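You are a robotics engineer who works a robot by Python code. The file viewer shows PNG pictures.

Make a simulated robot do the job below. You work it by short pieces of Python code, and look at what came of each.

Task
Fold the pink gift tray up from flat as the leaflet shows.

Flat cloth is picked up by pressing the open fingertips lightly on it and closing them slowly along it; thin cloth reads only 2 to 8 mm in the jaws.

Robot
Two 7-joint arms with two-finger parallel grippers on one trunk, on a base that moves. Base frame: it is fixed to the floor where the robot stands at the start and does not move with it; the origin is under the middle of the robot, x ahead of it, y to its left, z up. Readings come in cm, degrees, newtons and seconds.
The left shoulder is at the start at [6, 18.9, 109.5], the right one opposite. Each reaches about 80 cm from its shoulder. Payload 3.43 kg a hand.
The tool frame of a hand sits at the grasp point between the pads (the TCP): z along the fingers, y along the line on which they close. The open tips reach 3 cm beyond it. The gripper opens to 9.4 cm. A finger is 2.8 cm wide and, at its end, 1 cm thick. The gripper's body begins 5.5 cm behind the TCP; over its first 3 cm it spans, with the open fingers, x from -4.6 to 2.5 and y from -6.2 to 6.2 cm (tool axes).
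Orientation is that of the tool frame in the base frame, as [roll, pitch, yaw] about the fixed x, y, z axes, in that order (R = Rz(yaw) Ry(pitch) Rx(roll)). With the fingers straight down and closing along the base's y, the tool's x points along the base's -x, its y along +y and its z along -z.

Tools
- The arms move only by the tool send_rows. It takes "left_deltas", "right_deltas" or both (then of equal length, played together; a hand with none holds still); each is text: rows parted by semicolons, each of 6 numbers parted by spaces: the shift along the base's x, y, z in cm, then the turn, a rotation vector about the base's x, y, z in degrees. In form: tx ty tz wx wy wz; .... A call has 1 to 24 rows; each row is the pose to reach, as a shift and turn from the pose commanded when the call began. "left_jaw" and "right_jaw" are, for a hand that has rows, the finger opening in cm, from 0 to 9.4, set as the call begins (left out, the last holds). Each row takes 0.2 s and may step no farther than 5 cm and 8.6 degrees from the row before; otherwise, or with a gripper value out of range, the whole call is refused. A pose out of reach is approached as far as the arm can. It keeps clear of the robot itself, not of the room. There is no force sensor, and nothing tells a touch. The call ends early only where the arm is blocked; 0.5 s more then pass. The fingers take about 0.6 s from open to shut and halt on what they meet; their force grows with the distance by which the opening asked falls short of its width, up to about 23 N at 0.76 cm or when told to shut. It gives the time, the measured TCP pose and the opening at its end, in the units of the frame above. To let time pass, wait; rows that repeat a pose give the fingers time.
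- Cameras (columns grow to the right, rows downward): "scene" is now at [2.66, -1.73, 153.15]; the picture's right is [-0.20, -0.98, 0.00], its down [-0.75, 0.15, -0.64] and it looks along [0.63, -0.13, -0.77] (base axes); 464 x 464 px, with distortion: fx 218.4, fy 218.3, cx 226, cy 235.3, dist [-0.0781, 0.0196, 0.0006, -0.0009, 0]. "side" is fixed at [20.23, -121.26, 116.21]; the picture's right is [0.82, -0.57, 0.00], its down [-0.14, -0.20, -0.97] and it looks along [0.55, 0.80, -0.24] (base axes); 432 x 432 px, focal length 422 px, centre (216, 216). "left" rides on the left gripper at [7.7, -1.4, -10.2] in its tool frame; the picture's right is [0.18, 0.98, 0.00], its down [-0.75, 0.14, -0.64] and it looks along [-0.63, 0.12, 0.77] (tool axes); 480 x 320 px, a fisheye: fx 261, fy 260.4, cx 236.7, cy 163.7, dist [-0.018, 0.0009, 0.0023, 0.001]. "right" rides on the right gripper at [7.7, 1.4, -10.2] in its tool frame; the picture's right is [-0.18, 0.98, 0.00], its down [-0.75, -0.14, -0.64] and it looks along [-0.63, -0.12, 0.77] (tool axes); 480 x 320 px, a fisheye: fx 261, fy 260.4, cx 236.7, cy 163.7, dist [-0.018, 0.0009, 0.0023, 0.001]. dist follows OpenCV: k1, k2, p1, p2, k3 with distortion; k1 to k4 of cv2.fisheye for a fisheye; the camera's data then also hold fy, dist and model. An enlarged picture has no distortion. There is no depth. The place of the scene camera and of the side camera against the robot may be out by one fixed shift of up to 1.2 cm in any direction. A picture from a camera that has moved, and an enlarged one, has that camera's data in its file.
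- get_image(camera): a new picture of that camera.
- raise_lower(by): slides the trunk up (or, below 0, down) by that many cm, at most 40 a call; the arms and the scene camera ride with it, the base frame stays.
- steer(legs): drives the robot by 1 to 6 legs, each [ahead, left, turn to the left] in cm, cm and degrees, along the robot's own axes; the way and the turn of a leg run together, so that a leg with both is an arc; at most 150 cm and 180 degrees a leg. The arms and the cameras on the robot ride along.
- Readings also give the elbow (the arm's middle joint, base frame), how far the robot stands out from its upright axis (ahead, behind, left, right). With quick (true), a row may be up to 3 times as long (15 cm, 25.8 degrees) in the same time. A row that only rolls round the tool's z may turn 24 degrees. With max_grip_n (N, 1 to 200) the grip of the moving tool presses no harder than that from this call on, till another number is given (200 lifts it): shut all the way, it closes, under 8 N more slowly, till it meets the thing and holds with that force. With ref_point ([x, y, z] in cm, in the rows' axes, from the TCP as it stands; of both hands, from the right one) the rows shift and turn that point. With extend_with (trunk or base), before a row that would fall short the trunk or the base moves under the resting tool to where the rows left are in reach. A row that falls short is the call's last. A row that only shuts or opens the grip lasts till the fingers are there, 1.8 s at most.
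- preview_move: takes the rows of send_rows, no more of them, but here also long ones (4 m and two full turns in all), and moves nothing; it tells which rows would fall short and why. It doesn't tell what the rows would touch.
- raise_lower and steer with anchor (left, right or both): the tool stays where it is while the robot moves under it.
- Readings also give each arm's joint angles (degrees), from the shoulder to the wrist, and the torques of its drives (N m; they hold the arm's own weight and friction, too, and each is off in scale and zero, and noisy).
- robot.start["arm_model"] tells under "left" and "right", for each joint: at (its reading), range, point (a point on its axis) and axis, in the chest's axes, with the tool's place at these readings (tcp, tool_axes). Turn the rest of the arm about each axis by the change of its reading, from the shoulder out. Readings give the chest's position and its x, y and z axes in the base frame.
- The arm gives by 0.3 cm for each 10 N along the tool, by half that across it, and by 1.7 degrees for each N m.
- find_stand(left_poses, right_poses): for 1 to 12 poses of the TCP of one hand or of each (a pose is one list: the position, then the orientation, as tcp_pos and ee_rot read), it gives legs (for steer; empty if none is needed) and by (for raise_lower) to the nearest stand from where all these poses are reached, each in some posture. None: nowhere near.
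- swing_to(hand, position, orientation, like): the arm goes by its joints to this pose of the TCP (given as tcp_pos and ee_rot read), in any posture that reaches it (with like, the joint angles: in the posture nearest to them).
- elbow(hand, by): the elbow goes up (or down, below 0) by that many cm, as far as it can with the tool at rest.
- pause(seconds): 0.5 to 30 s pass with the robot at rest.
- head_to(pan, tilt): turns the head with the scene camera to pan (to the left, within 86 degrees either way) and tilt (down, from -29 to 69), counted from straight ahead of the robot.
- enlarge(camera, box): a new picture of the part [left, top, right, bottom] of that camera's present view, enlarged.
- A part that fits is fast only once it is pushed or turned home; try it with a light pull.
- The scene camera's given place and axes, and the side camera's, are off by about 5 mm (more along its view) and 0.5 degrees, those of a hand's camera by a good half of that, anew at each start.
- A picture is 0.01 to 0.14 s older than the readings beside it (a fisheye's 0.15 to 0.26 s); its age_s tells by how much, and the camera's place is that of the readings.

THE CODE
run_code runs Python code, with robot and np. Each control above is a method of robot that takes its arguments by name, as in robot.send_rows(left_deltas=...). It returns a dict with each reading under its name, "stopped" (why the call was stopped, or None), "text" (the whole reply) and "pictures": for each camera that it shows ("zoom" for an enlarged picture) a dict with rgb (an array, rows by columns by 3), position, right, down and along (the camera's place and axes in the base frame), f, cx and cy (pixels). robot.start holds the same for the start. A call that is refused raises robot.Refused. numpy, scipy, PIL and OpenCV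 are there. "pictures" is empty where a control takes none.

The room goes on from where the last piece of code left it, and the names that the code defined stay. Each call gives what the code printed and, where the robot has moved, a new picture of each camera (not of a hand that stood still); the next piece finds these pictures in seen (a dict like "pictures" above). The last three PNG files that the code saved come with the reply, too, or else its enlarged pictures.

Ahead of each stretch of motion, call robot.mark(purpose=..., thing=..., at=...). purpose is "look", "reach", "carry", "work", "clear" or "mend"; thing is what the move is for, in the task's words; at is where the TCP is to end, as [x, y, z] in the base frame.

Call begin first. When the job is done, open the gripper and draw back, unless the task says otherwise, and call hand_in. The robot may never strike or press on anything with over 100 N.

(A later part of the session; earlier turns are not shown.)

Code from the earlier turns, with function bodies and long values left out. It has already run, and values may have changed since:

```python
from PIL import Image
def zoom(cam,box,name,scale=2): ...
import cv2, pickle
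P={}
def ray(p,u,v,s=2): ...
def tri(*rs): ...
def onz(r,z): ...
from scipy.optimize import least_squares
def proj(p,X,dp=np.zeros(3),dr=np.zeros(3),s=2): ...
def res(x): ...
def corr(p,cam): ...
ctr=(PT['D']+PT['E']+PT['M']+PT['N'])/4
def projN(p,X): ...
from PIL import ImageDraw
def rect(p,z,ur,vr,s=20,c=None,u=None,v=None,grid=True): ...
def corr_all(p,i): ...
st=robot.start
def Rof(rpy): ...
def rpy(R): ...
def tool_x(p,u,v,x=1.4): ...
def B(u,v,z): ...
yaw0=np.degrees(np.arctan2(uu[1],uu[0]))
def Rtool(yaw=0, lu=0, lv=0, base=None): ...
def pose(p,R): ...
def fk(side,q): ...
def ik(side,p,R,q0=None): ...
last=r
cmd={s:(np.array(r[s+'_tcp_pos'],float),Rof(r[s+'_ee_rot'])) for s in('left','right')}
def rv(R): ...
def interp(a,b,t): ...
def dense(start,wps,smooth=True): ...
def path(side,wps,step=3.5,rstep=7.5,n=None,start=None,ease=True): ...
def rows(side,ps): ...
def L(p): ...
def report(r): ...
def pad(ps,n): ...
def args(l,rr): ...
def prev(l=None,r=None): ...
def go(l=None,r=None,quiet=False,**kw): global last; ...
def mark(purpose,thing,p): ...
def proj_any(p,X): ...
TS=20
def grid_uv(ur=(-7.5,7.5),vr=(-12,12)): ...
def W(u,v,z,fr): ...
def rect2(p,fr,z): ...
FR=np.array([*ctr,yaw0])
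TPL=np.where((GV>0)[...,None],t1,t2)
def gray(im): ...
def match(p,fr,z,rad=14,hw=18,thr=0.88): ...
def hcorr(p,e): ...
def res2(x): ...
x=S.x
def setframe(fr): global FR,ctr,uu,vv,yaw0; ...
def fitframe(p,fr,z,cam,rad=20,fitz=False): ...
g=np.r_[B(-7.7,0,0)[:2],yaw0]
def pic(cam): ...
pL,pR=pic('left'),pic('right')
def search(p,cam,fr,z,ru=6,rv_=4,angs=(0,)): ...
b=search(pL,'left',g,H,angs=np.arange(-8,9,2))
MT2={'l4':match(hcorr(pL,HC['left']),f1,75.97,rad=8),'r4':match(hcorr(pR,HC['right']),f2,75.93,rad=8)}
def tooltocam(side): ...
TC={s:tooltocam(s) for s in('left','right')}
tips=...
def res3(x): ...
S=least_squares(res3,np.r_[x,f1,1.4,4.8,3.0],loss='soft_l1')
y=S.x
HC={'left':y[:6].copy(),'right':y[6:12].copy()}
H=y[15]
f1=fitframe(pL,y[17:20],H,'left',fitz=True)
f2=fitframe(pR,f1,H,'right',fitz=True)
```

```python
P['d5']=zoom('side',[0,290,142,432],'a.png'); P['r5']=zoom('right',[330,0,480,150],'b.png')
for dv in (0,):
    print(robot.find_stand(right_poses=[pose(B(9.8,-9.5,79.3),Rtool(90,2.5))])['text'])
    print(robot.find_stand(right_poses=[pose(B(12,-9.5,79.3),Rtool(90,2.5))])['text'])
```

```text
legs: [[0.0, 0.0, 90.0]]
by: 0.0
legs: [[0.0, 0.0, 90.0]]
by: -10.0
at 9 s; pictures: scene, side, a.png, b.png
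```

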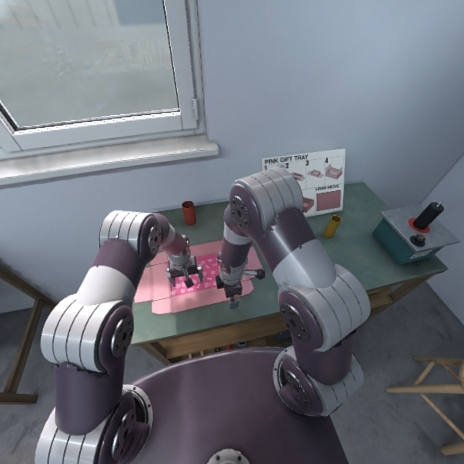

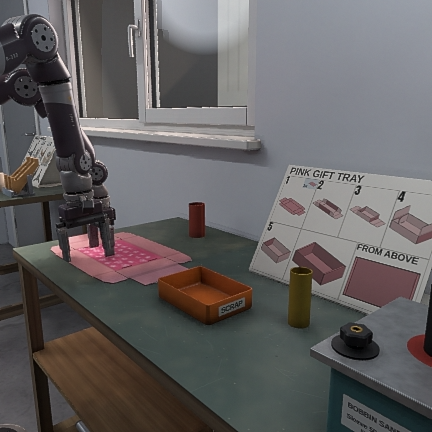

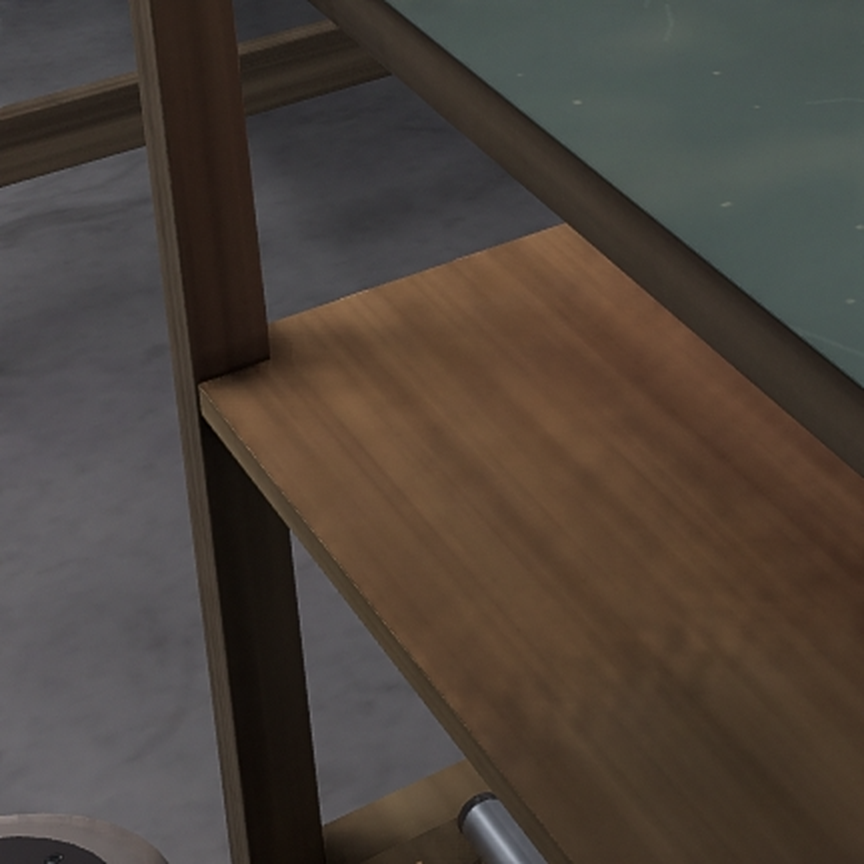

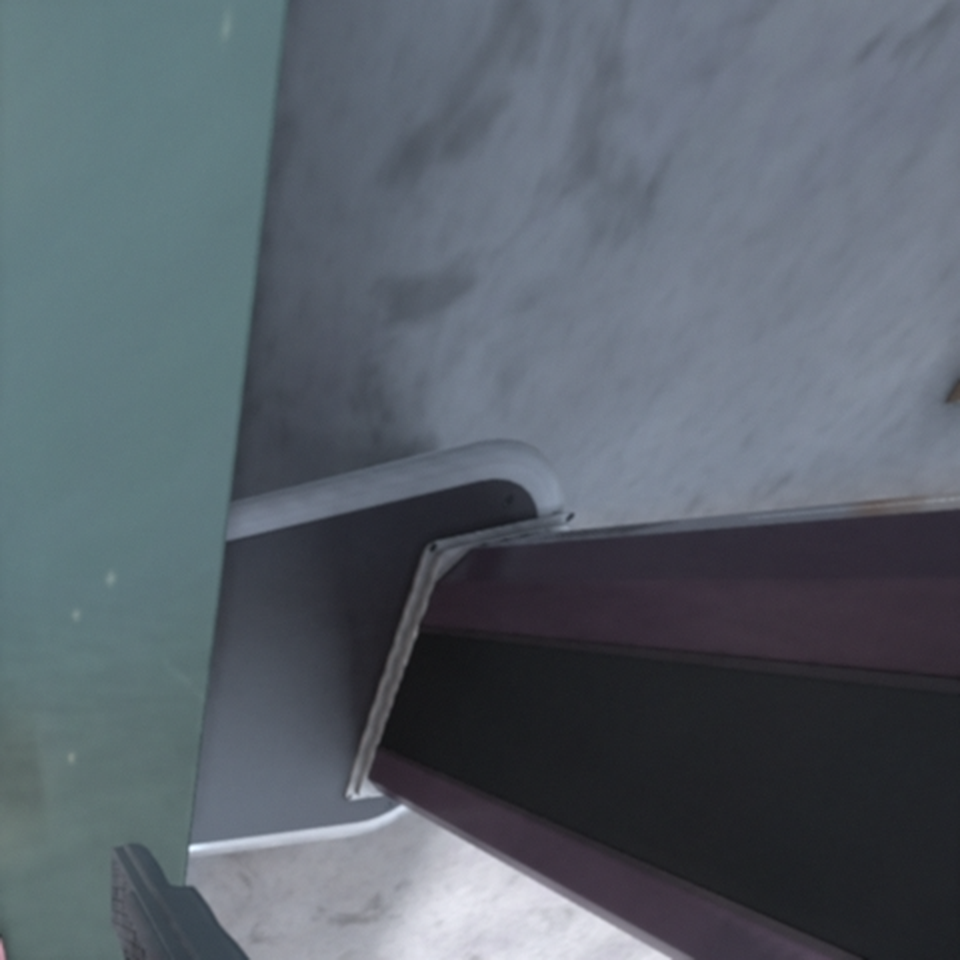

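```python
Rh=Rtool(0,base=5.5)
ps=[(B(-3.5,4.8,79.7),Rh),(B(-1.5,4.8,80.2),Rh),(B(1.8,4.8,80.2),Rh),(B(4.0,4.8,79.8),Rh),(B(4.4,4.8,79.1),Rh),(B(4.4,4.8,78.6),Rh)]
p_end=B(4.4,4.8,78.6)-7.0*np.array([np.cos(np.radians(5)),np.sin(np.radians(5)),0])
ps+=path('left',[(p_end,Rh)],step=1.6,start=ps[-1])
prev(ps)
mark('mend','pink gift tray',p_end)
r=go(ps)
pL,pR=pic('left'),pic('right')
b=search(pL,'left',np.r_[B(-4,0,0)[:2],yaw0],H,angs=np.arange(-6,7,2)); print(b)
f1=fitframe(pL,b[1],H,'left',fitz=True); f2=fitframe(pR,f1,H,'right',fitz=True)
setframe(f2); report(last)
```

```text
PREVIEW 12 0 every row is in reach
left uvz [-2.28  5.08 79.3 ] err [0.31 0.05 0.7 ] rot err [ 0.1 -0.8  0. ] jaw 9.41 q [-18.6, 46.6, 26.0, 78.5, -0.6, 28.1, 19.3] tq [-1.26, -7.56, -3.33, 1.8, 0.25, 1.01, -0.02]
right uvz [-14.28  -9.34  84.23] err [0.04 0.03 0.2 ] rot err [-0.   0.1  0. ] jaw 9.43 q [-17.2, 25.6, 27.2, 116.0, -8.2, 7.3, -64.8] tq [-0.01, -10.5, -6.69, -2.14, -0.03, -0.11, 0.01]
t 11.8 stopped None chest [14.62, -13.11, 109.45]
(np.float32(0.6517893), array([60.95612949, -9.24222172,  8.91213692]))
left n 118 frame [60.97 -9.28  8.78] z 75.89 rms 0.28
right n 66 frame [60.98 -8.97  8.91] z 75.99 rms 0.16
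left uvz [ 1.72  4.96 79.3 ] err [0.32 0.04 0.7 ] rot err [ 0.1 -0.8  0. ] jaw 9.41 q [-18.6, 46.6, 26.0, 78.5, -0.6, 28.1, 19.3] tq [-1.26, -7.56, -3.33, 1.8, 0.25, 1.01, -0.02]
right uvz [-10.77  -9.04  84.23] err [0.05 0.03 0.2 ] rot err [-0.   0.1  0. ] jaw 9.43 q [-17.2, 25.6, 27.2, 116.0, -8.2, 7.3, -64.8] tq [-0.01, -10.5, -6.69, -2.14, -0.03, -0.11, 0.01]
t 11.8 stopped None chest [14.62, -13.11, 109.45]
at 12 s; pictures: scene, left, side
```

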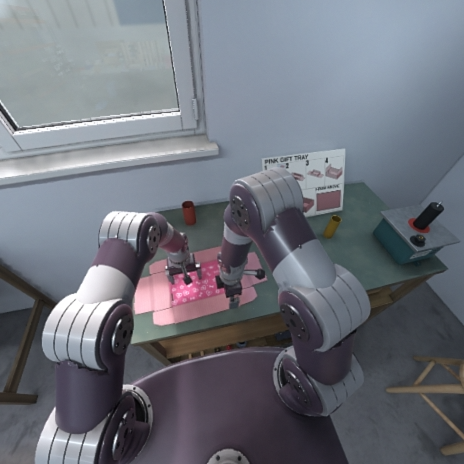

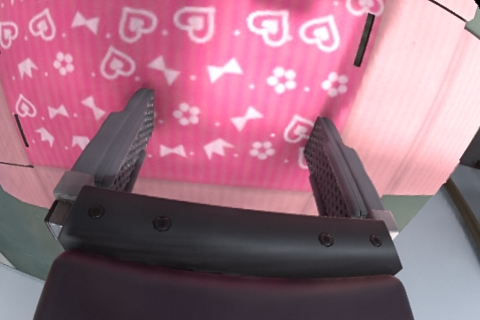

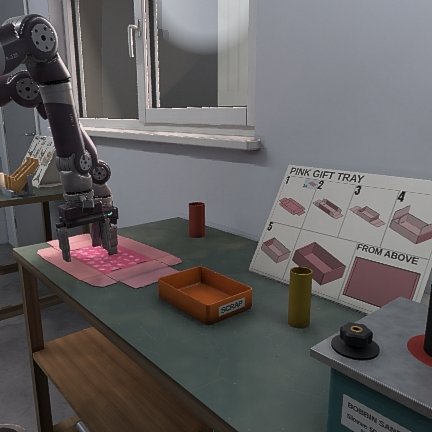

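```python
ZT=76.28   # top of the board, in the hands' own height reckoning (tips 3 cm past the TCP)
OFF={'left':np.array([0,0,0.2]),'right':np.array([0.05,0.03,0.22])}
def at(side,u,v,z,R,tp=(0,0,3.0)):
    return (B(u,v,ZT+z)-R@np.array(tp,float)-OFF[side],R)
def where(side,tp=(0,0,3.0),r=None):
    r=r or last; p=np.array(r[side+'_tcp_pos'])+Rof(r[side+'_ee_rot'])@np.array(tp,float); q=L(p); q[2]-=ZT; return q.round(2)
Rn=Rtool(90,-2.5); tp=(0,4.71,3.0); VW=-9.3
ps=path('right',[at('right',-14.7,VW,2.0,Rn,tp),at('right',-14.7,VW,0.3,Rn,tp)],step=2)+[at('right',-14.7,VW,-0.1,Rn,tp),at('right',-14.7,VW,-0.36,Rn,tp)]
prev(None,ps)
mark('reach','near long wall',ps[-1][0])
r=go(None,ps); print(where('right',tp),where('right',(0,-4.71,3)))
zoom('right',[270,50,390,170],'a.png'); zoom('side',[50,225,122,297],'b.png')
```

```text
PREVIEW 0 6 every row is in reach
left uvz [ 1.67  4.96 79.28] err [0.26 0.03 0.68] rot err [ 0.2 -0.6  0. ] jaw 9.41 q [-18.6, 46.7, 25.9, 78.4, -0.4, 28.3, 19.1] tq [-1.18, -8.25, -3.77, 1.86, 0.36, 0.85, 0.09]
right uvz [-10.57  -9.34  79.22] err [-0.39 -0.02  0.32] rot err [ 0.2  0.2 -0.1] jaw 9.43 q [-16.0, 35.8, 27.9, 110.8, -3.2, 3.3, -74.2] tq [0.45, -10.87, -6.98, -2.26, 0.03, -0.42, -0.03]
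t 13.2 stopped None chest [14.61, -13.11, 109.46]
[-15.16  -9.32  -0.25] [-5.74 -9.34  0.13]
at 13 s; pictures: scene, right, side, a.png, b.png
```

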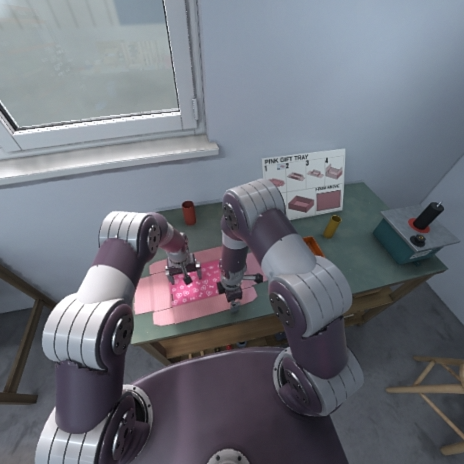

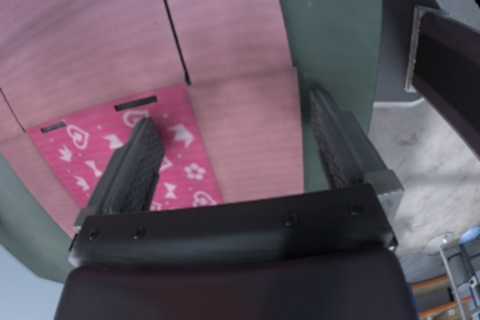

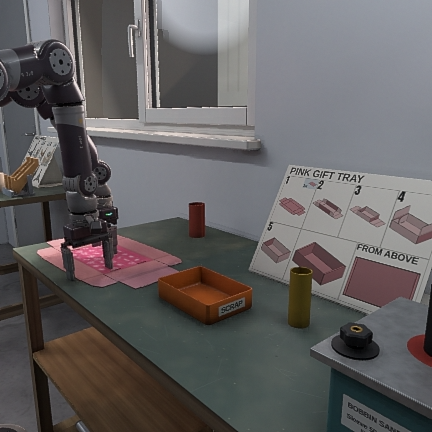

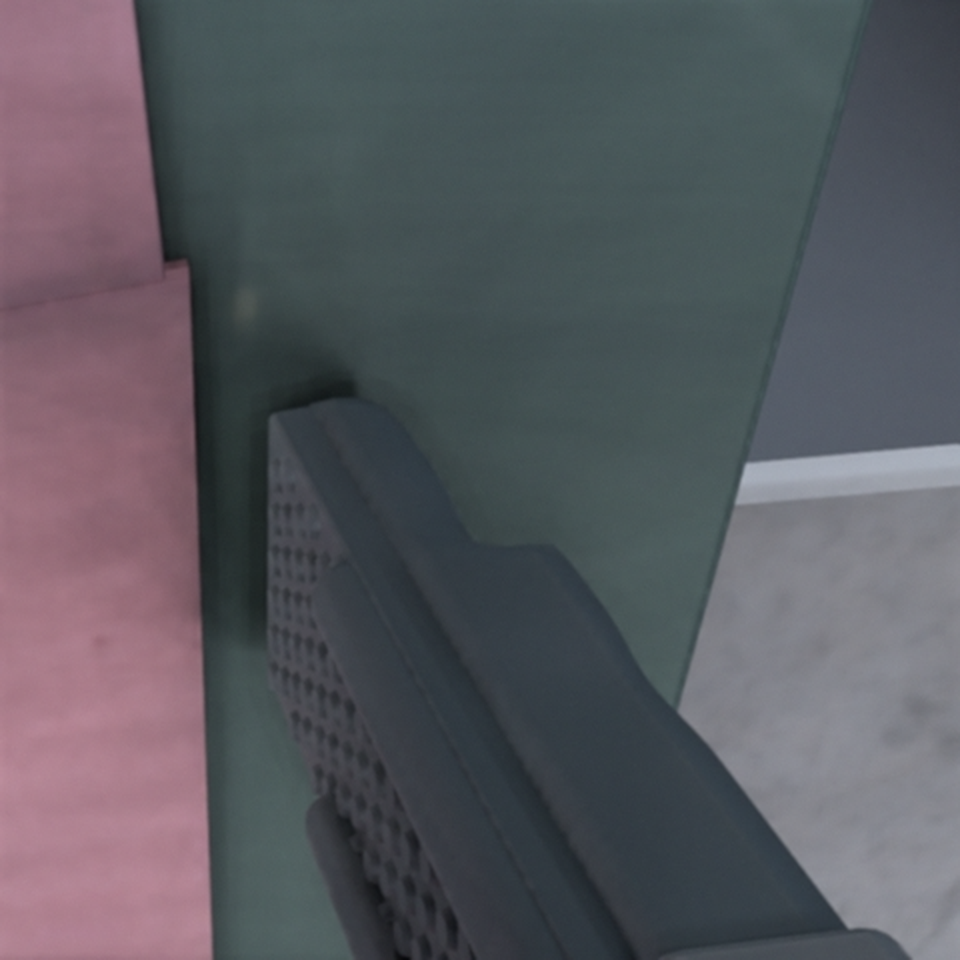

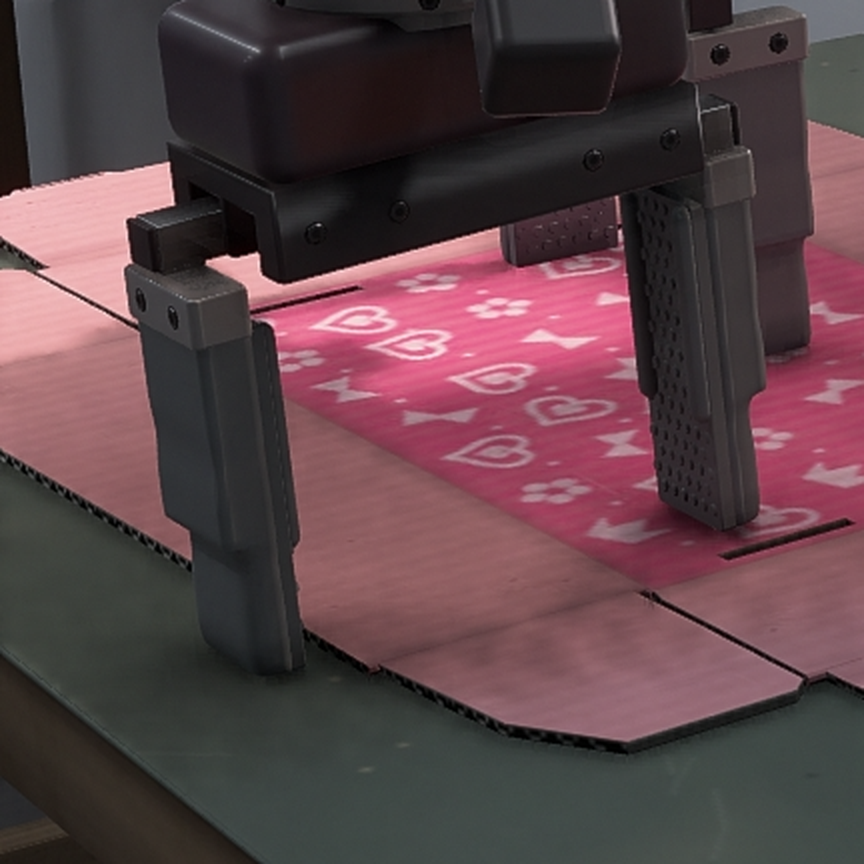

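```python
p=at('right',-14.85,VW,-0.33,Rn,tp)
mark('work','near long wall',p[0])
r=go(None,[p],right_jaw=5.5,max_grip_n=3)
tpn=(0,r['right_opening']/2,3.0); print(where('right',tpn))
zoom('right',[270,50,390,170],'a.png'); zoom('side',[50,225,122,297],'b.png')
```

```text
left uvz [ 1.41  4.98 79.25] err [0.   0.05 0.65] rot err [ 0.2 -0.7  0.1] jaw 9.41 q [-18.6, 46.7, 25.9, 78.3, -0.4, 28.3, 19.1] tq [-0.88, -8.53, -3.74, 1.99, 0.37, 0.97, 0.04]
right uvz [-10.61  -9.38  79.16] err [-0.28 -0.06  0.23] rot err [ 0.1  0.3 -0. ] jaw 7.7 q [-16.1, 35.2, 28.9, 110.4, -5.7, 3.3, -71.7] tq [0.33, -11.92, -8.08, -3.6, 0.29, -1.12, -0.03]
t 14.6 stopped None chest [14.62, -13.03, 109.53]
[-14.34  -9.38  -0.27]
at 15 s; pictures: scene, right, side, a.png, b.png
```

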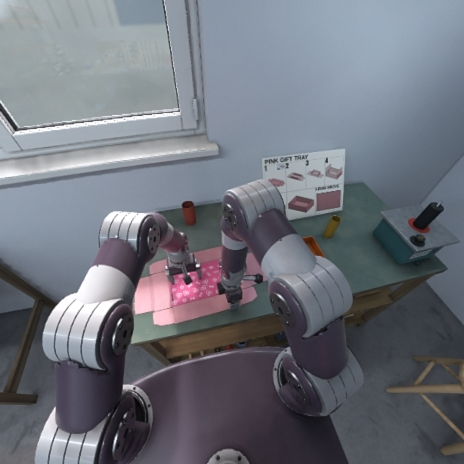

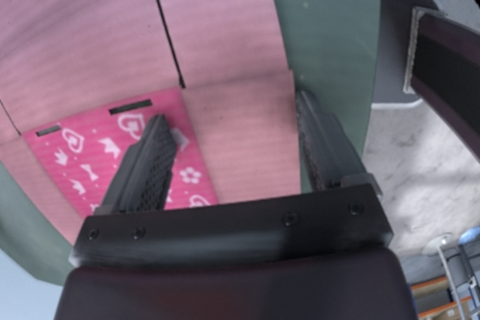

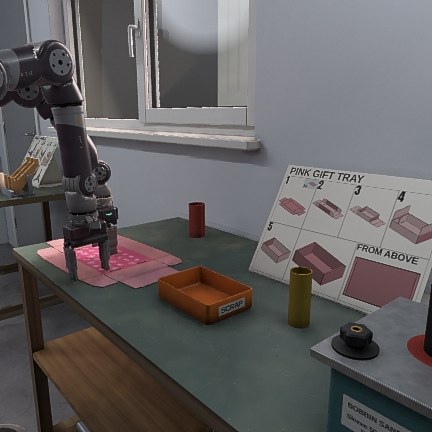

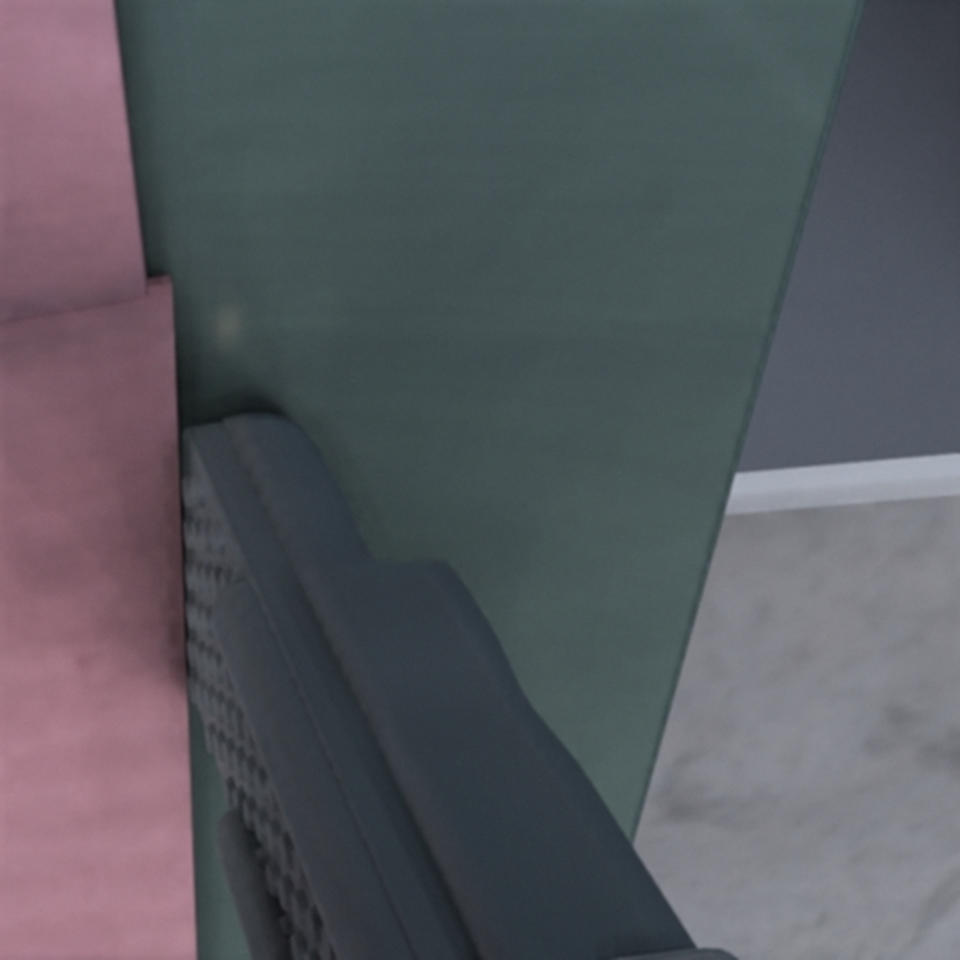

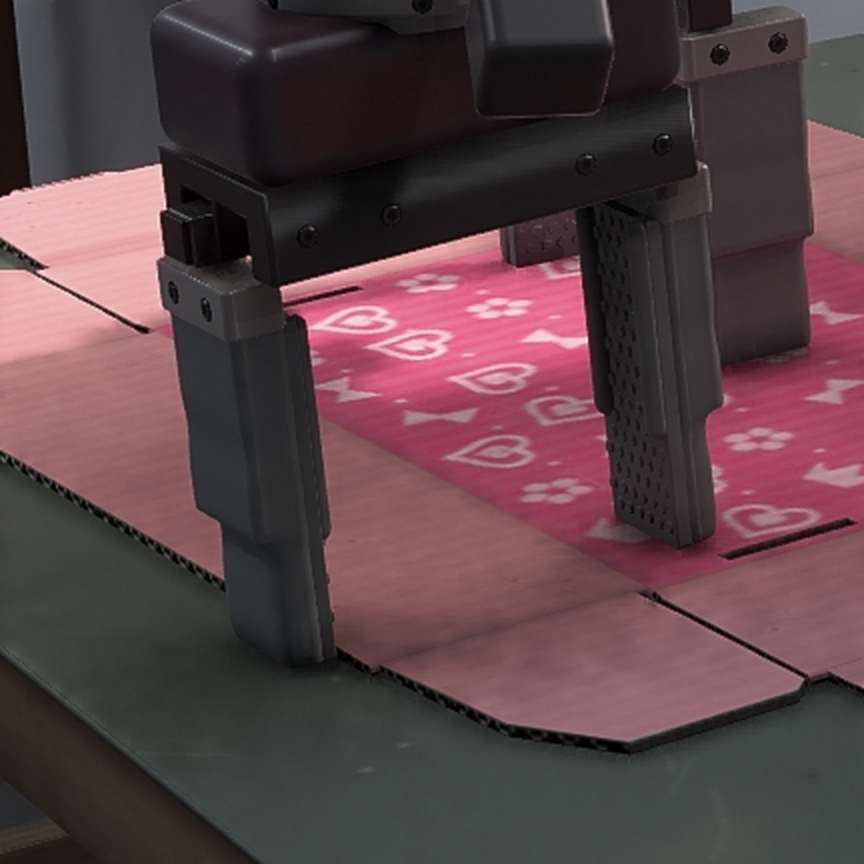

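```python
def arc_near(th,rad=6.25,lean=-2.5,half=3.85):
    t=np.radians(th); return at('right',-7.74-rad*np.cos(t),VW,-0.29+rad*np.sin(t),Rtool(90,lean),(0,half,3.0))
ps=[arc_near(t) for t in (3,8,15,23,31,39,45)]
mark('work','near long wall',ps[-1][0])
r=go(None,ps)
tpn=(0,r['right_opening']/2,3.0); print(where('right',tpn))
zoom('right',[240,30,400,190],'a.png'); zoom('side',[45,215,135,305],'b.png')
```

```text
left uvz [ 1.42  4.96 79.25] err [0.01 0.04 0.65] rot err [ 0.1 -0.6  0.1] jaw 9.41 q [-18.6, 46.7, 25.9, 78.4, -0.4, 28.4, 19.2] tq [-0.86, -8.77, -3.76, 1.67, 0.32, 0.76, -0.05]
right uvz [-8.63 -9.35 83.65] err [-0.13 -0.03  0.3 ] rot err [ 0.3  0.  -0. ] jaw 5.49 q [-15.4, 31.0, 23.2, 112.1, -1.4, 11.1, -76.8] tq [0.03, -11.19, -7.09, -2.18, 0.03, -0.08, -0.04]
t 17.4 stopped None chest [14.65, -13.17, 109.45]
[-11.24  -9.33   4.25]
at 17 s; pictures: scene, right, side, a.png, b.png
```

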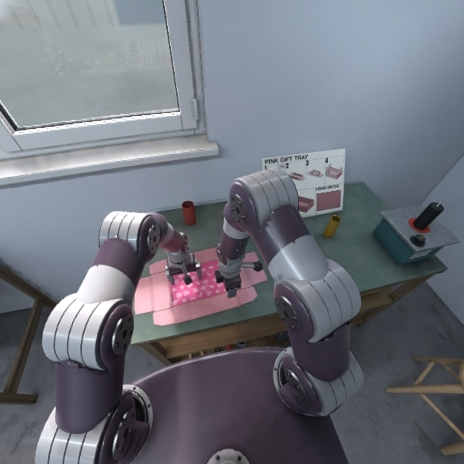

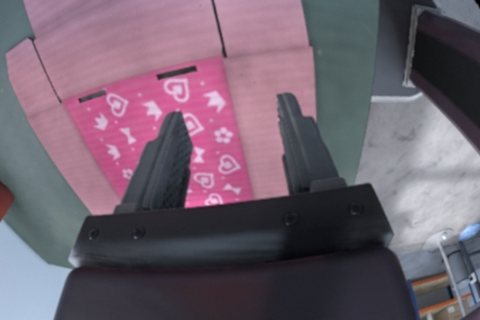

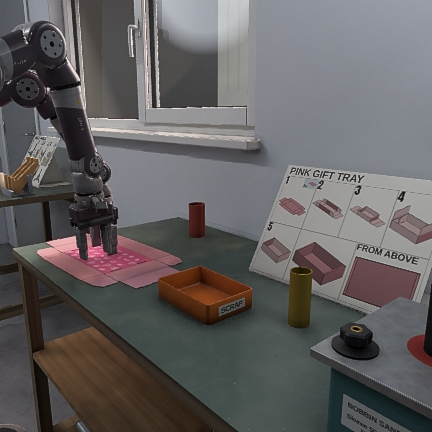

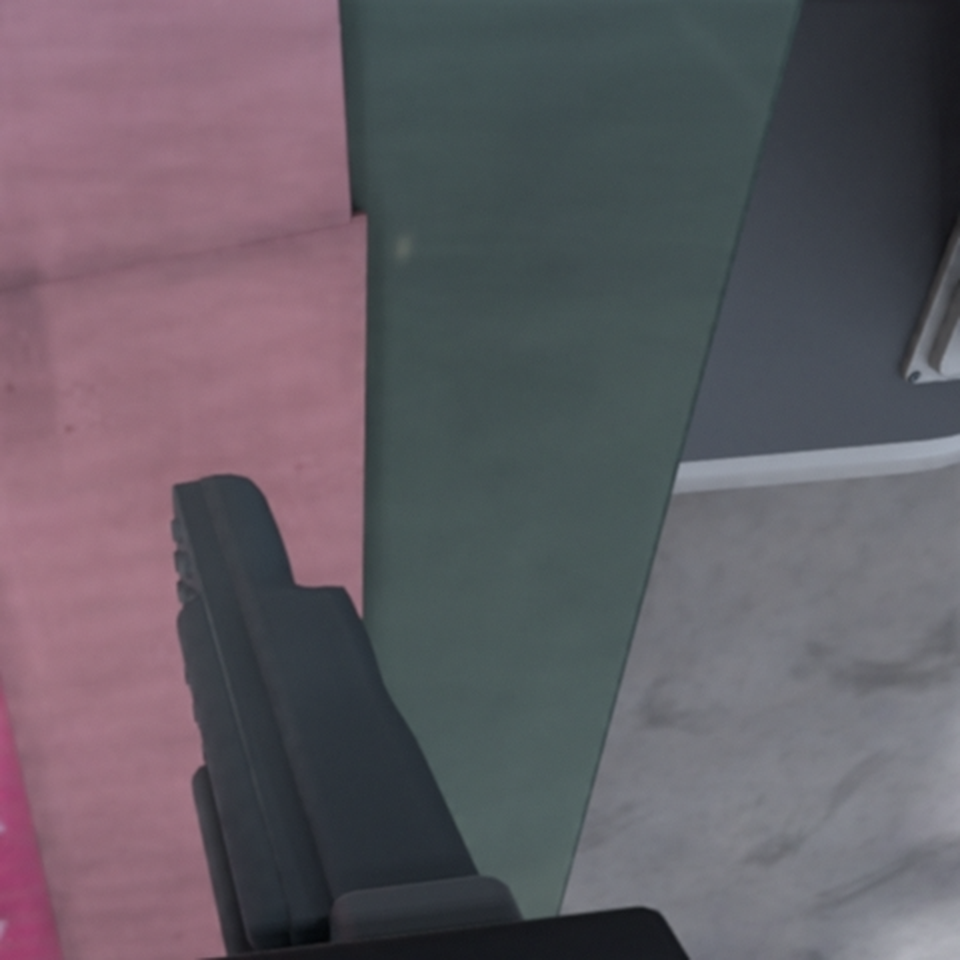

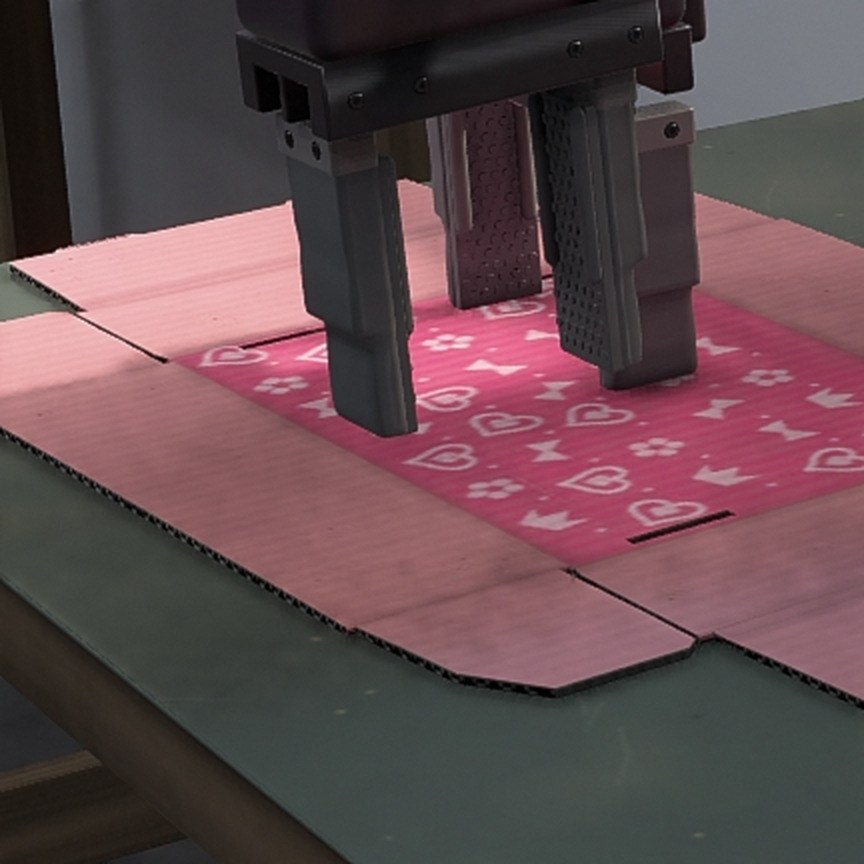

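```python
P['d6']=zoom('side',[50,225,122,297],'a.png')
pL,pR=pic('left'),pic('right')
f1=fitframe(pL,FR,H,'left',fitz=True); f2=fitframe(pR,FR,H,'right',fitz=True)
# crude gravity model from free-air readings
free={'left':[([-2.2,15.6,17.3,97.1,0,50,2.2],[-0.1,-12.15,-9.81,-3.28,.17,0,.04]),([-2.2,15.6,17.3,97,0,50.1,2.2],[.16,-12.56,-9.91,-3.24,.11,.02,.07]),([-16.7,54.7,16.2,65.6,0,43.5,16.7],[.09,-18.19,-10.81,-3.09,.16,-.02,.03])],
'right':[([-4.9,-8.4,6.2,127.1,0,55,4.9],[0,-4.39,-5.56,-4.79,.05,-.01,-.03]),([-17.3,25.5,27.2,116.1,-8.3,7.3,-64.7],[-.09,-10.41,-6.93,-1.96,.07,-.02,-.05]),([-15.4,31,23.2,112.1,-1.4,11.1,-76.8],[.03,-11.19,-7.09,-2.18,.03,-.08,-.04])]}
def jac(side,q,tp=(0,0,3)):
    p,R,_=fk(side,q); p=p+R@np.array(tp); J=np.zeros((6,7))
    for i in range(7):
        q2=np.array(q,float);q2[i]+=0.01; p2,R2,_=fk(side,q2); p2=p2+R2@np.array(tp)
        J[:3,i]=(p2-p)/100/np.radians(0.01); J[3:,i]=np.radians(rv(R2@R.T))/np.radians(0.01)
    return J
def greg(side,q):
    def hz(q):
        p,R,pts=fk(side,q); return np.array([pts[2][2],pts[3][2],pts[5][2],p[2]])/100
    h0=hz(q); G=np.zeros((7,4))
    for i in range(7):
        q2=np.array(q,float);q2[i]+=0.01; G[i]=(hz(q2)-h0)/np.radians(0.01)
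    return G
A=np.vstack([greg(s,q) for s in free for q,t in free[s]]); bb=np.concatenate([t for s in free for q,t in free[s]])
gw=np.linalg.lstsq(A,bb,rcond=None)[0]; print(gw,np.abs(A@gw-bb).max())
def force(side,q=None,t=None):
    q=last[side+'_joint angles'] if q is None else q; t=last[side+'_joint torques'] if t is None else t
    d=np.array(t)-greg(side,q)@gw; J=jac(side,q); w=1/np.array([.3,.35,.3,.2,.08,.06,.05])
    A=np.vstack([J.T*w[:,None],np.c_[np.zeros((3,3)),np.eye(3)/0.3]]); x=np.linalg.lstsq(A,np.r_[d*w,0,0,0],rcond=None)[0]
    a=np.radians(5.3-yaw0); Rz=np.array([[np.cos(a),-np.sin(a),0],[np.sin(a),np.cos(a),0],[0,0,1]])
    return (Rz@x[:3]).round(1),(Rz@x[3:]).round(2)
print('drag1',force('left',[-19.6,45.3,26.6,80.7,-0.5,26.5,19.4],[-0.82,-7.57,-2.68,2.48,0.49,1.27,0.05]))
print('drag2',force('left',[-18.6,46.6,26.0,78.5,-0.6,28.1,19.3],[-1.26,-7.56,-3.33,1.8,0.25,1.01,-0.02]))
print('now',force('left'))
print('touch',force('right',[-16.0,35.8,27.9,110.8,-3.2,3.3,-74.2],[0.45,-10.87,-6.98,-2.26,0.03,-0.42,-0.03]))
print('edge',force('right',[-16.1,35.2,28.9,110.4,-5.7,3.3,-71.7],[0.33,-11.92,-8.08,-3.6,0.29,-1.12,-0.03]))
```

```text
left n 118 frame [60.79 -9.3   9.02] z 75.87 rms 0.27
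right n 55 frame [60.53 -9.04  9.13] z 75.83 rms 0.19
[ 11.65747437  23.56905544  56.62928311 -37.81882862] 1.0768342016893104
drag1 (array([ -6.9,   0.4, -14.9]), array([-0.4 , -0.27,  0.06]))
drag2 (array([ -5.2,  -0.8, -15.8]), array([ 0.01, -0.22, -0.03]))
now (array([ -5.8,   0.1, -14.1]), array([-0.37, -0.48, -0.04]))
touch (array([ 4.4, -0.4, -9.5]), array([-0.01,  0.16,  0.01]))
edge (array([ 6.6,  1. , -9.3]), array([ 0.15,  0.09, -0.05]))
at 17 s; pictures: a.png
```

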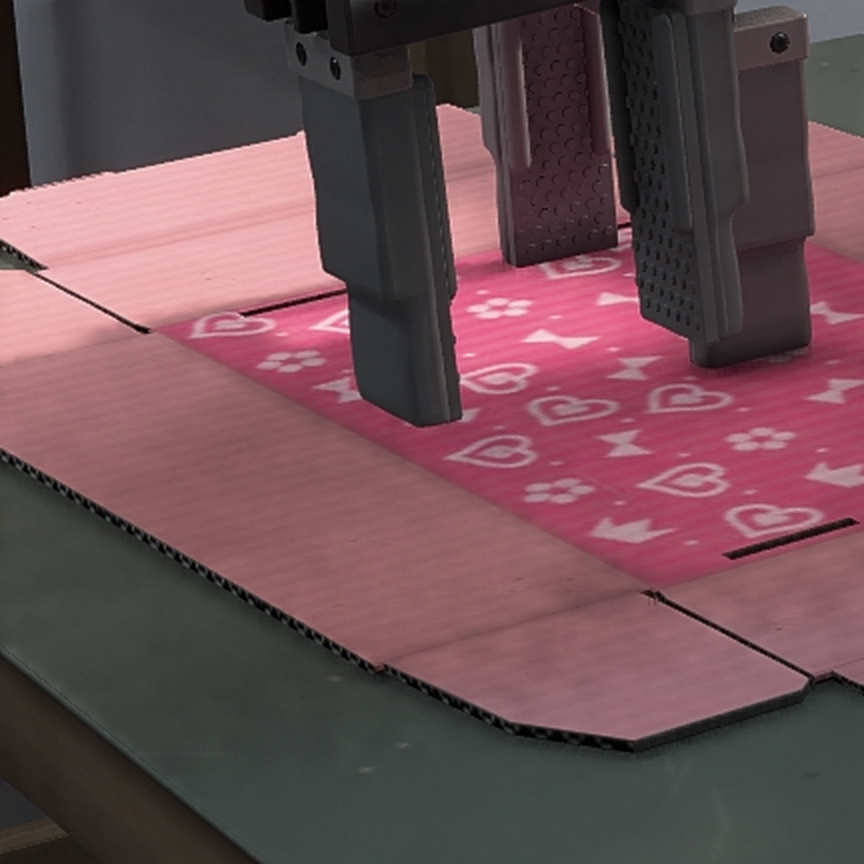

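```python
setframe((f1+f2)/2)
q=hcorr(pR,HC['right'])
U,V=np.meshgrid(np.arange(5,-30,-1/20),np.arange(15,-30,-1/20),indexing='ij')
a,b=proj_any(q,W(U,V,H-0.3,FR)); im=Image.fromarray(cv2.remap(q['rgb'],a.astype('f4'),b.astype('f4'),cv2.INTER_CUBIC))
d=ImageDraw.Draw(im)
for k in range(-30,6,5): d.line([0,(5-k)*20,im.width,(5-k)*20],fill=(255,255,0)); d.text((2,(5-k)*20),str(k))
for k in range(-30,16,5): d.line([(15-k)*20,0,(15-k)*20,im.height],fill=(255,255,0)); d.text(((15-k)*20,2),str(k))
im.save('a.png')
def chestframe(p,R,dz=0,dx=0):
    C=np.array(last['chest axes']).T; o=np.array(last['chest position'])+[0,0,dz]+C[:,0]*dx
    return C.T@(p-o),C.T@R
for lean in (15,20,28):
  for dz in (0,8):
    p,R=at('right',-21.5+0.7,-9.3,-2,Rtool(90,-lean),(0,4.0,3))
    q_,e=ik('right',*chestframe(p,R,dz),q0=last['right_joint angles']); print(lean,dz,q_.round(0),round(e,2))
prev(None,[at('right',-23,-9.3,3,Rtool(90,-20),(0,4,3)),at('right',-21,-9.3,-2,Rtool(90,-20),(0,4,3))])
```

```text
15 0 [-23.  29.  43. 124.  10. -31. -79.] 0.0
15 8 [-23.  46.  48. 110.   8. -38. -77.] 0.0
20 0 [-26.  28.  48. 125.  12. -40. -78.] 0.0
20 8 [-26.  46.  52. 110.  10. -46. -76.] 0.0
28 0 [-30.  27.  55. 124.  16. -52. -76.] 0.0
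28 8 [-30.  46.  58. 108.  14. -58. -74.] 0.0
PREVIEW 0 2 right hand would fall short: row 1 (row 1: joint 2 at its end (1 is at the shoulder); short by 3.9 cm and 5.0 degrees; another posture of the arm reaches the last pose; with extend_with the robot looks for a place from which the rows are in reach)
at 17 s; pictures: scene, side, a.png
```

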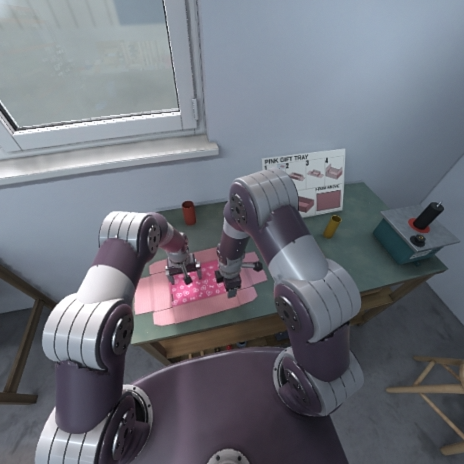

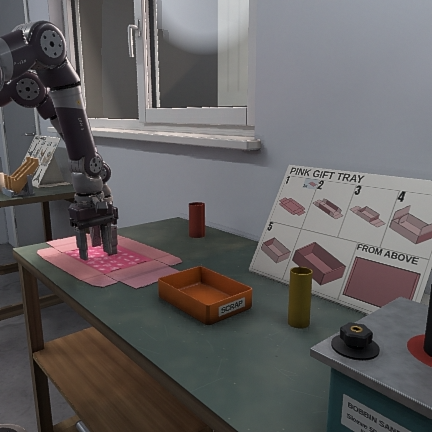

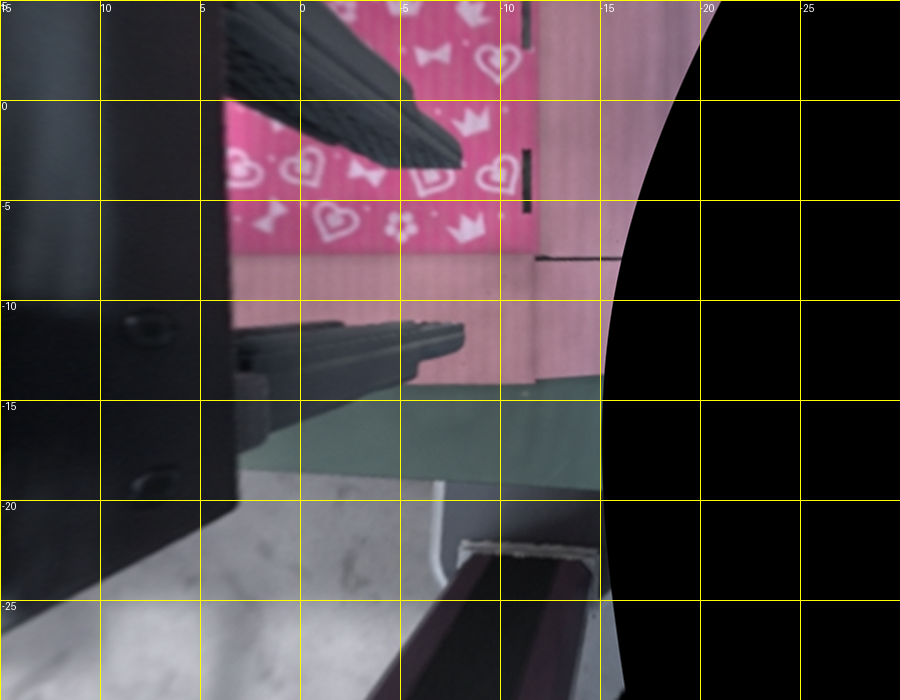

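```python
mark('reach','near long wall',at('right',-23,-9.3,3,Rtool(90,-20),(0,4,3))[0])
r=robot.raise_lower(by=10,anchor='both'); last=r; report(r)
```

```text
left uvz [ 1.75  5.11 79.24] err [-0.03  0.05  0.64] rot err [ 0.  -0.5  0.1] jaw 9.36 q [-18.6, 60.1, 22.7, 73.7, -0.4, 23.0, 19.2] tq [-0.85, -9.11, -3.92, 0.97, 0.26, 0.23, -0.04]
right uvz [-8.36 -9.09 83.47] err [-0.19  0.07  0.12] rot err [ 0.3  0.  -0. ] jaw 5.49 q [-15.4, 46.3, 21.1, 108.6, -8.1, 1.5, -70.1] tq [0.05, -12.37, -6.72, -1.45, 0.02, -0.08, -0.02]
t 20.6 stopped None chest [14.5, -13.06, 116.87]
at 21 s; pictures: scene, side
```

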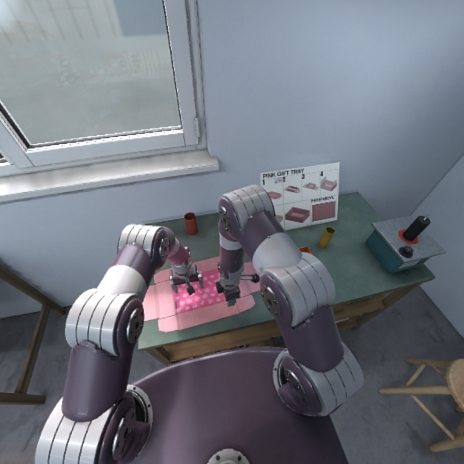

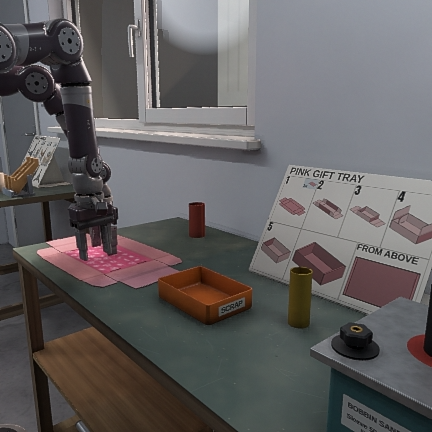

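```python
print(last['text'][:300])
TU=np.array([np.cos(np.radians(5.04)),np.sin(np.radians(5.04)),0])
Rh2=Rtool(0,base=-3)
p0=B(5.5,5.1,78.6)
psl=[(B(1.8,5.1,79.7),Rh),(B(3.5,5.1,80.0),Rh),(B(5.2,5.1,79.6),Rh),(B(5.5,5.1,79.0),Rh),(p0,Rh)]
psl+=path('left',[(p0-11.4*TU,Rh2)],step=1.7,start=psl[-1])
FRs=FR.copy(); setframe([*(ctr-6.7*TU[:2]),7.0])
Rs=Rtool(90,-18)
psr=path('right',[at('right',-15.5,-9.3,2.5,Rs,(0,4,3))],n=len(psl))
prev(psl,psr)
ps2=path('right',[at('right',-14.9,-9.3,-1.8,Rs,(0,4,3))],start=psr[-1])
prev(psl,psr+ps2)
for p,R in psr[::2]+ps2: print(ik('right',*chestframe(p,R),q0=last['right_joint angles'])[0].round(0))
setframe(FRs)
```

```text
time: 20.6
left_tcp_pos: [61.58, -3.85, 79.24]
left_ee_rot: [180.0, 0.5, -174.4]
left_opening: 9.36
left_joint angles: [-18.6, 60.1, 22.7, 73.7, -0.4, 23.0, 19.2]
left_joint torques: [-0.85, -9.11, -3.92, 0.97, 0.26, 0.23, -0.04]
left_elbow: [47.82, -0.9, 123.25]
right_tcp_pos: [53.84, -19.46, 83.47
PREVIEW 13 13 every row is in reach
PREVIEW 13 15 every row is in reach
[-16.  40.  33. 101. -15.   3. -63.]
[-17.  47.  20. 116.  10.  -8. -86.]
[-19.  44.  26. 118.   9. -16. -83.]
[-21.  42.  30. 121.   9. -23. -80.]
[-23.  41.  34. 123.  10. -31. -78.]
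[-27.  41.  38. 125.  11. -38. -75.]
[-30.  41.  41. 125.  12. -44. -72.]
[-29.  45.  42. 121.  12. -45. -72.]
[-29.  50.  42. 117.  11. -46. -72.]
at 21 s; pictures: scene, side
```

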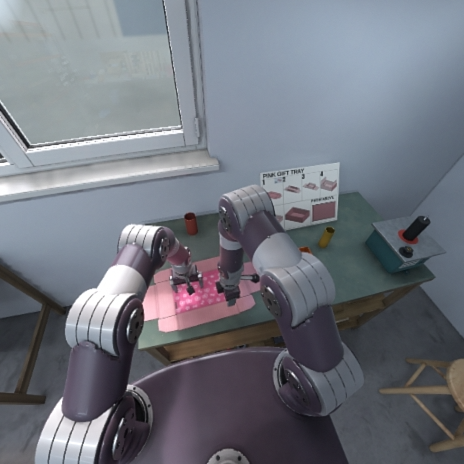

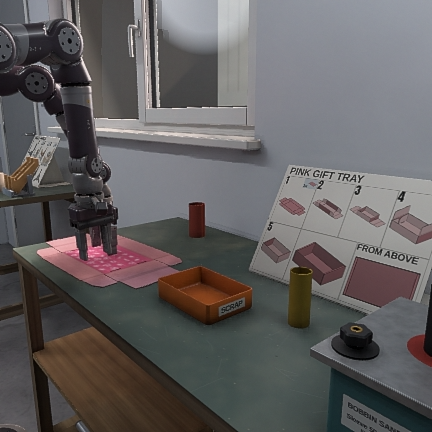

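```python
mark('mend','pink gift tray',psl[-1][0])
r=go(psl,psr,right_jaw=8.0)
def locate(guess=None,cams=('left','right'),angs=np.arange(-6,7,2)):
    out={}; fr=FR if guess is None else guess; ps={c:pic(c) for c in cams}
    best=max([search(ps[c],c,fr,H,angs=angs) for c in cams],key=lambda b:b[0])
    for c in cams:
        f=fitframe(ps[c],best[1],H,c,fitz=False)
        if f is not None: out[c]=f
    return out,ps
def topview(p,cam,z,ur,vr,name,s=20):
    q=hcorr(p,HC[cam]) if cam in HC else p
    U,V=np.meshgrid(np.arange(ur[1],ur[0],-1/s),np.arange(vr[1],vr[0],-1/s),indexing='ij')
    a,b=proj_any(q,W(U,V,z,FR)); im=Image.fromarray(cv2.remap(q['rgb'],a.astype('f4'),b.astype('f4'),cv2.INTER_CUBIC))
    d=ImageDraw.Draw(im)
    for k in range(-40,41,5):
        d.line([0,(ur[1]-k)*s,im.width,(ur[1]-k)*s],fill=(255,255,0)); d.text((2,(ur[1]-k)*s),str(k))
        d.line([(vr[1]-k)*s,0,(vr[1]-k)*s,im.height],fill=(255,255,0)); d.text(((vr[1]-k)*s,2),str(k))
    im.save(name)
o,pp=locate(np.r_[ctr-6.7*TU[:2],7.0])
setframe(np.mean(list(o.values()),axis=0)); report(last)
TC0=np.array([69.05,-8.4])
def tab(p): 
    d=np.asarray(p)[:2]-TC0; return np.array([d@TU[:2],d@[-TU[1],TU[0]]]).round(2)
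print('centre',tab(ctr),'edge',tab(B(-13.95,-9.3,0)),'crease L',tab(B(-7.7,12,0)))
topview(pp['right'],'right',H-.15,(-22,5),(-22,10),'a.png')
```

```text
left uvz [-5.86  5.93 79.31] err [0.01 0.03 0.71] rot err [-0.  -0.5 -0.1] jaw 9.37 q [-22.0, 49.9, 31.9, 87.9, -1.0, 9.7, 14.6] tq [0.07, -14.64, -8.68, -1.3, 0.22, -0.19, 0.07]
right uvz [-19.74  -8.32  82.85] err [-0.05  0.07  0.2 ] rot err [0.2 0.  0.2] jaw 7.97 q [-30.4, 29.4, 55.4, 117.0, 13.4, -38.5, -73.2] tq [0.02, -8.55, -4.79, 0.53, 0.08, -0.33, -0.06]
t 25.6 stopped None chest [14.51, -13.04, 116.87]
left n 62 frame [60.02 -9.49  9.56] z 75.94 rms 0.21
right n 56 frame [60.02 -9.18  9.87] z 75.94 rms 0.22
left uvz [-5.13  6.05 79.31] err [0.01 0.03 0.71] rot err [-0.  -0.5 -0.1] jaw 9.37 q [-22.0, 49.9, 31.9, 87.9, -1.0, 9.7, 14.6] tq [0.07, -14.64, -8.68, -1.3, 0.22, -0.19, 0.07]
right uvz [-19.17  -8.05  82.85] err [-0.05  0.07  0.2 ] rot err [0.2 0.  0.2] jaw 7.97 q [-30.4, 29.4, 55.4, 117.0, 13.4, -38.5, -73.2] tq [0.02, -8.55, -4.79, 0.53, 0.08, -0.33, -0.06]
t 25.6 stopped None chest [14.51, -13.04, 116.87]
centre [-9.08 -0.14] edge [-22.22 -10.54] crease L [-17.73  11.2 ]
at 26 s; pictures: scene, right, left, side, a.png
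```

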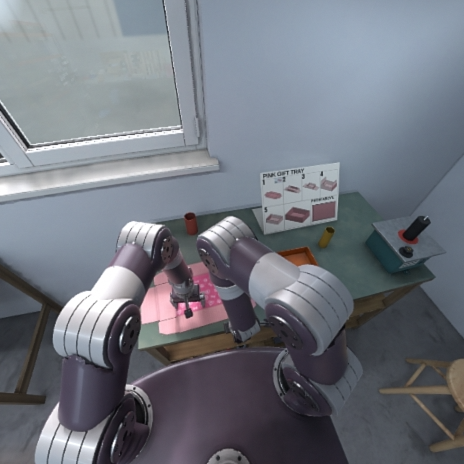

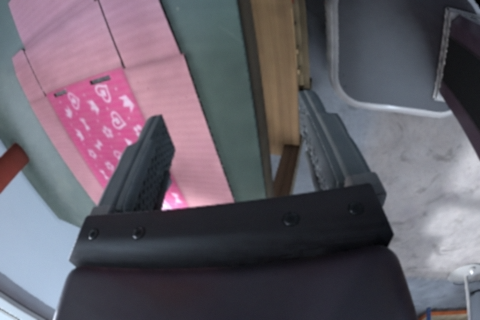

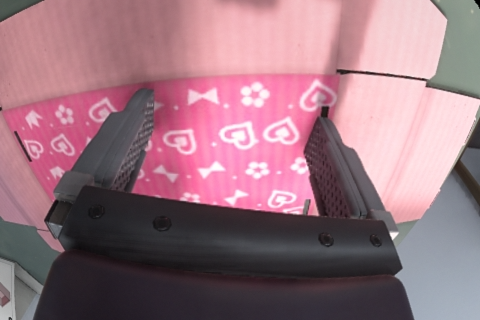

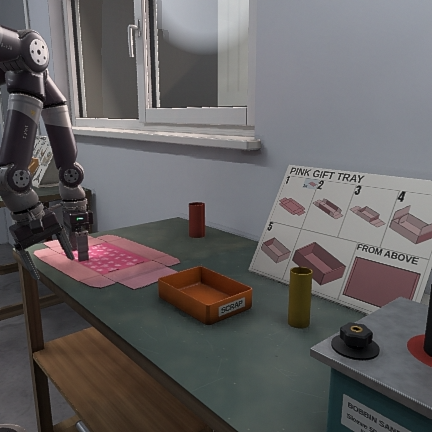

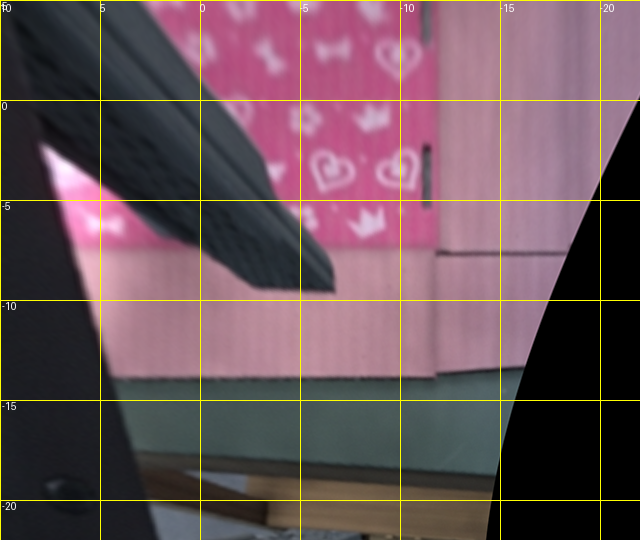

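```python
TV=np.array([-TU[1],TU[0],0])
def T(u,v,z): return np.array([*TC0,ZT+z])+u*TU+v*TV
def atT(side,u,v,z,R,tp=(0,0,3.0)): return (T(u,v,z)-R@np.array(tp,float)-OFF[side],R)
Rk=Rtool(0,-12,base=5.04); tk=(1.4,0,3.0)
p0,R0=cmd['left']
ps=path('left',[(p0+[0.6,0,1.4],R0),atT('left',4.5,1.5,1.3,Rk,tk),atT('left',6.4,1.5,0.4,Rk,tk)],step=3.5)
prev(ps)
ps_next=path('left',[atT('left',6.4,1.5,-0.7,Rk,tk)],start=ps[-1]); prev(ps+ps_next)
mark('mend','pink gift tray',ps[-1][0])
r=go(ps); print(where('left',tk))
```

```text
PREVIEW 8 0 every row is in reach
PREVIEW 9 0 every row is in reach
left uvz [16.35  0.7  80.35] err [0.05 0.39 0.64] rot err [-0.2 -0.3  0. ] jaw 9.38 q [-18.6, 81.9, 7.4, 42.2, -6.1, 37.0, 22.9] tq [-0.1, -20.61, -11.31, -3.48, 0.08, -0.28, 0.05]
right uvz [-19.18  -8.05  82.85] err [-0.06  0.06  0.2 ] rot err [0.2 0.  0.2] jaw 7.97 q [-30.5, 29.3, 55.5, 117.1, 13.5, -38.6, -73.1] tq [0.25, -8.4, -4.86, 0.43, 0.07, -0.3, -0.06]
t 27.7 stopped None chest [14.75, -13.01, 116.82]
[15.62  0.74  0.84]
at 28 s; pictures: scene, left, side
```

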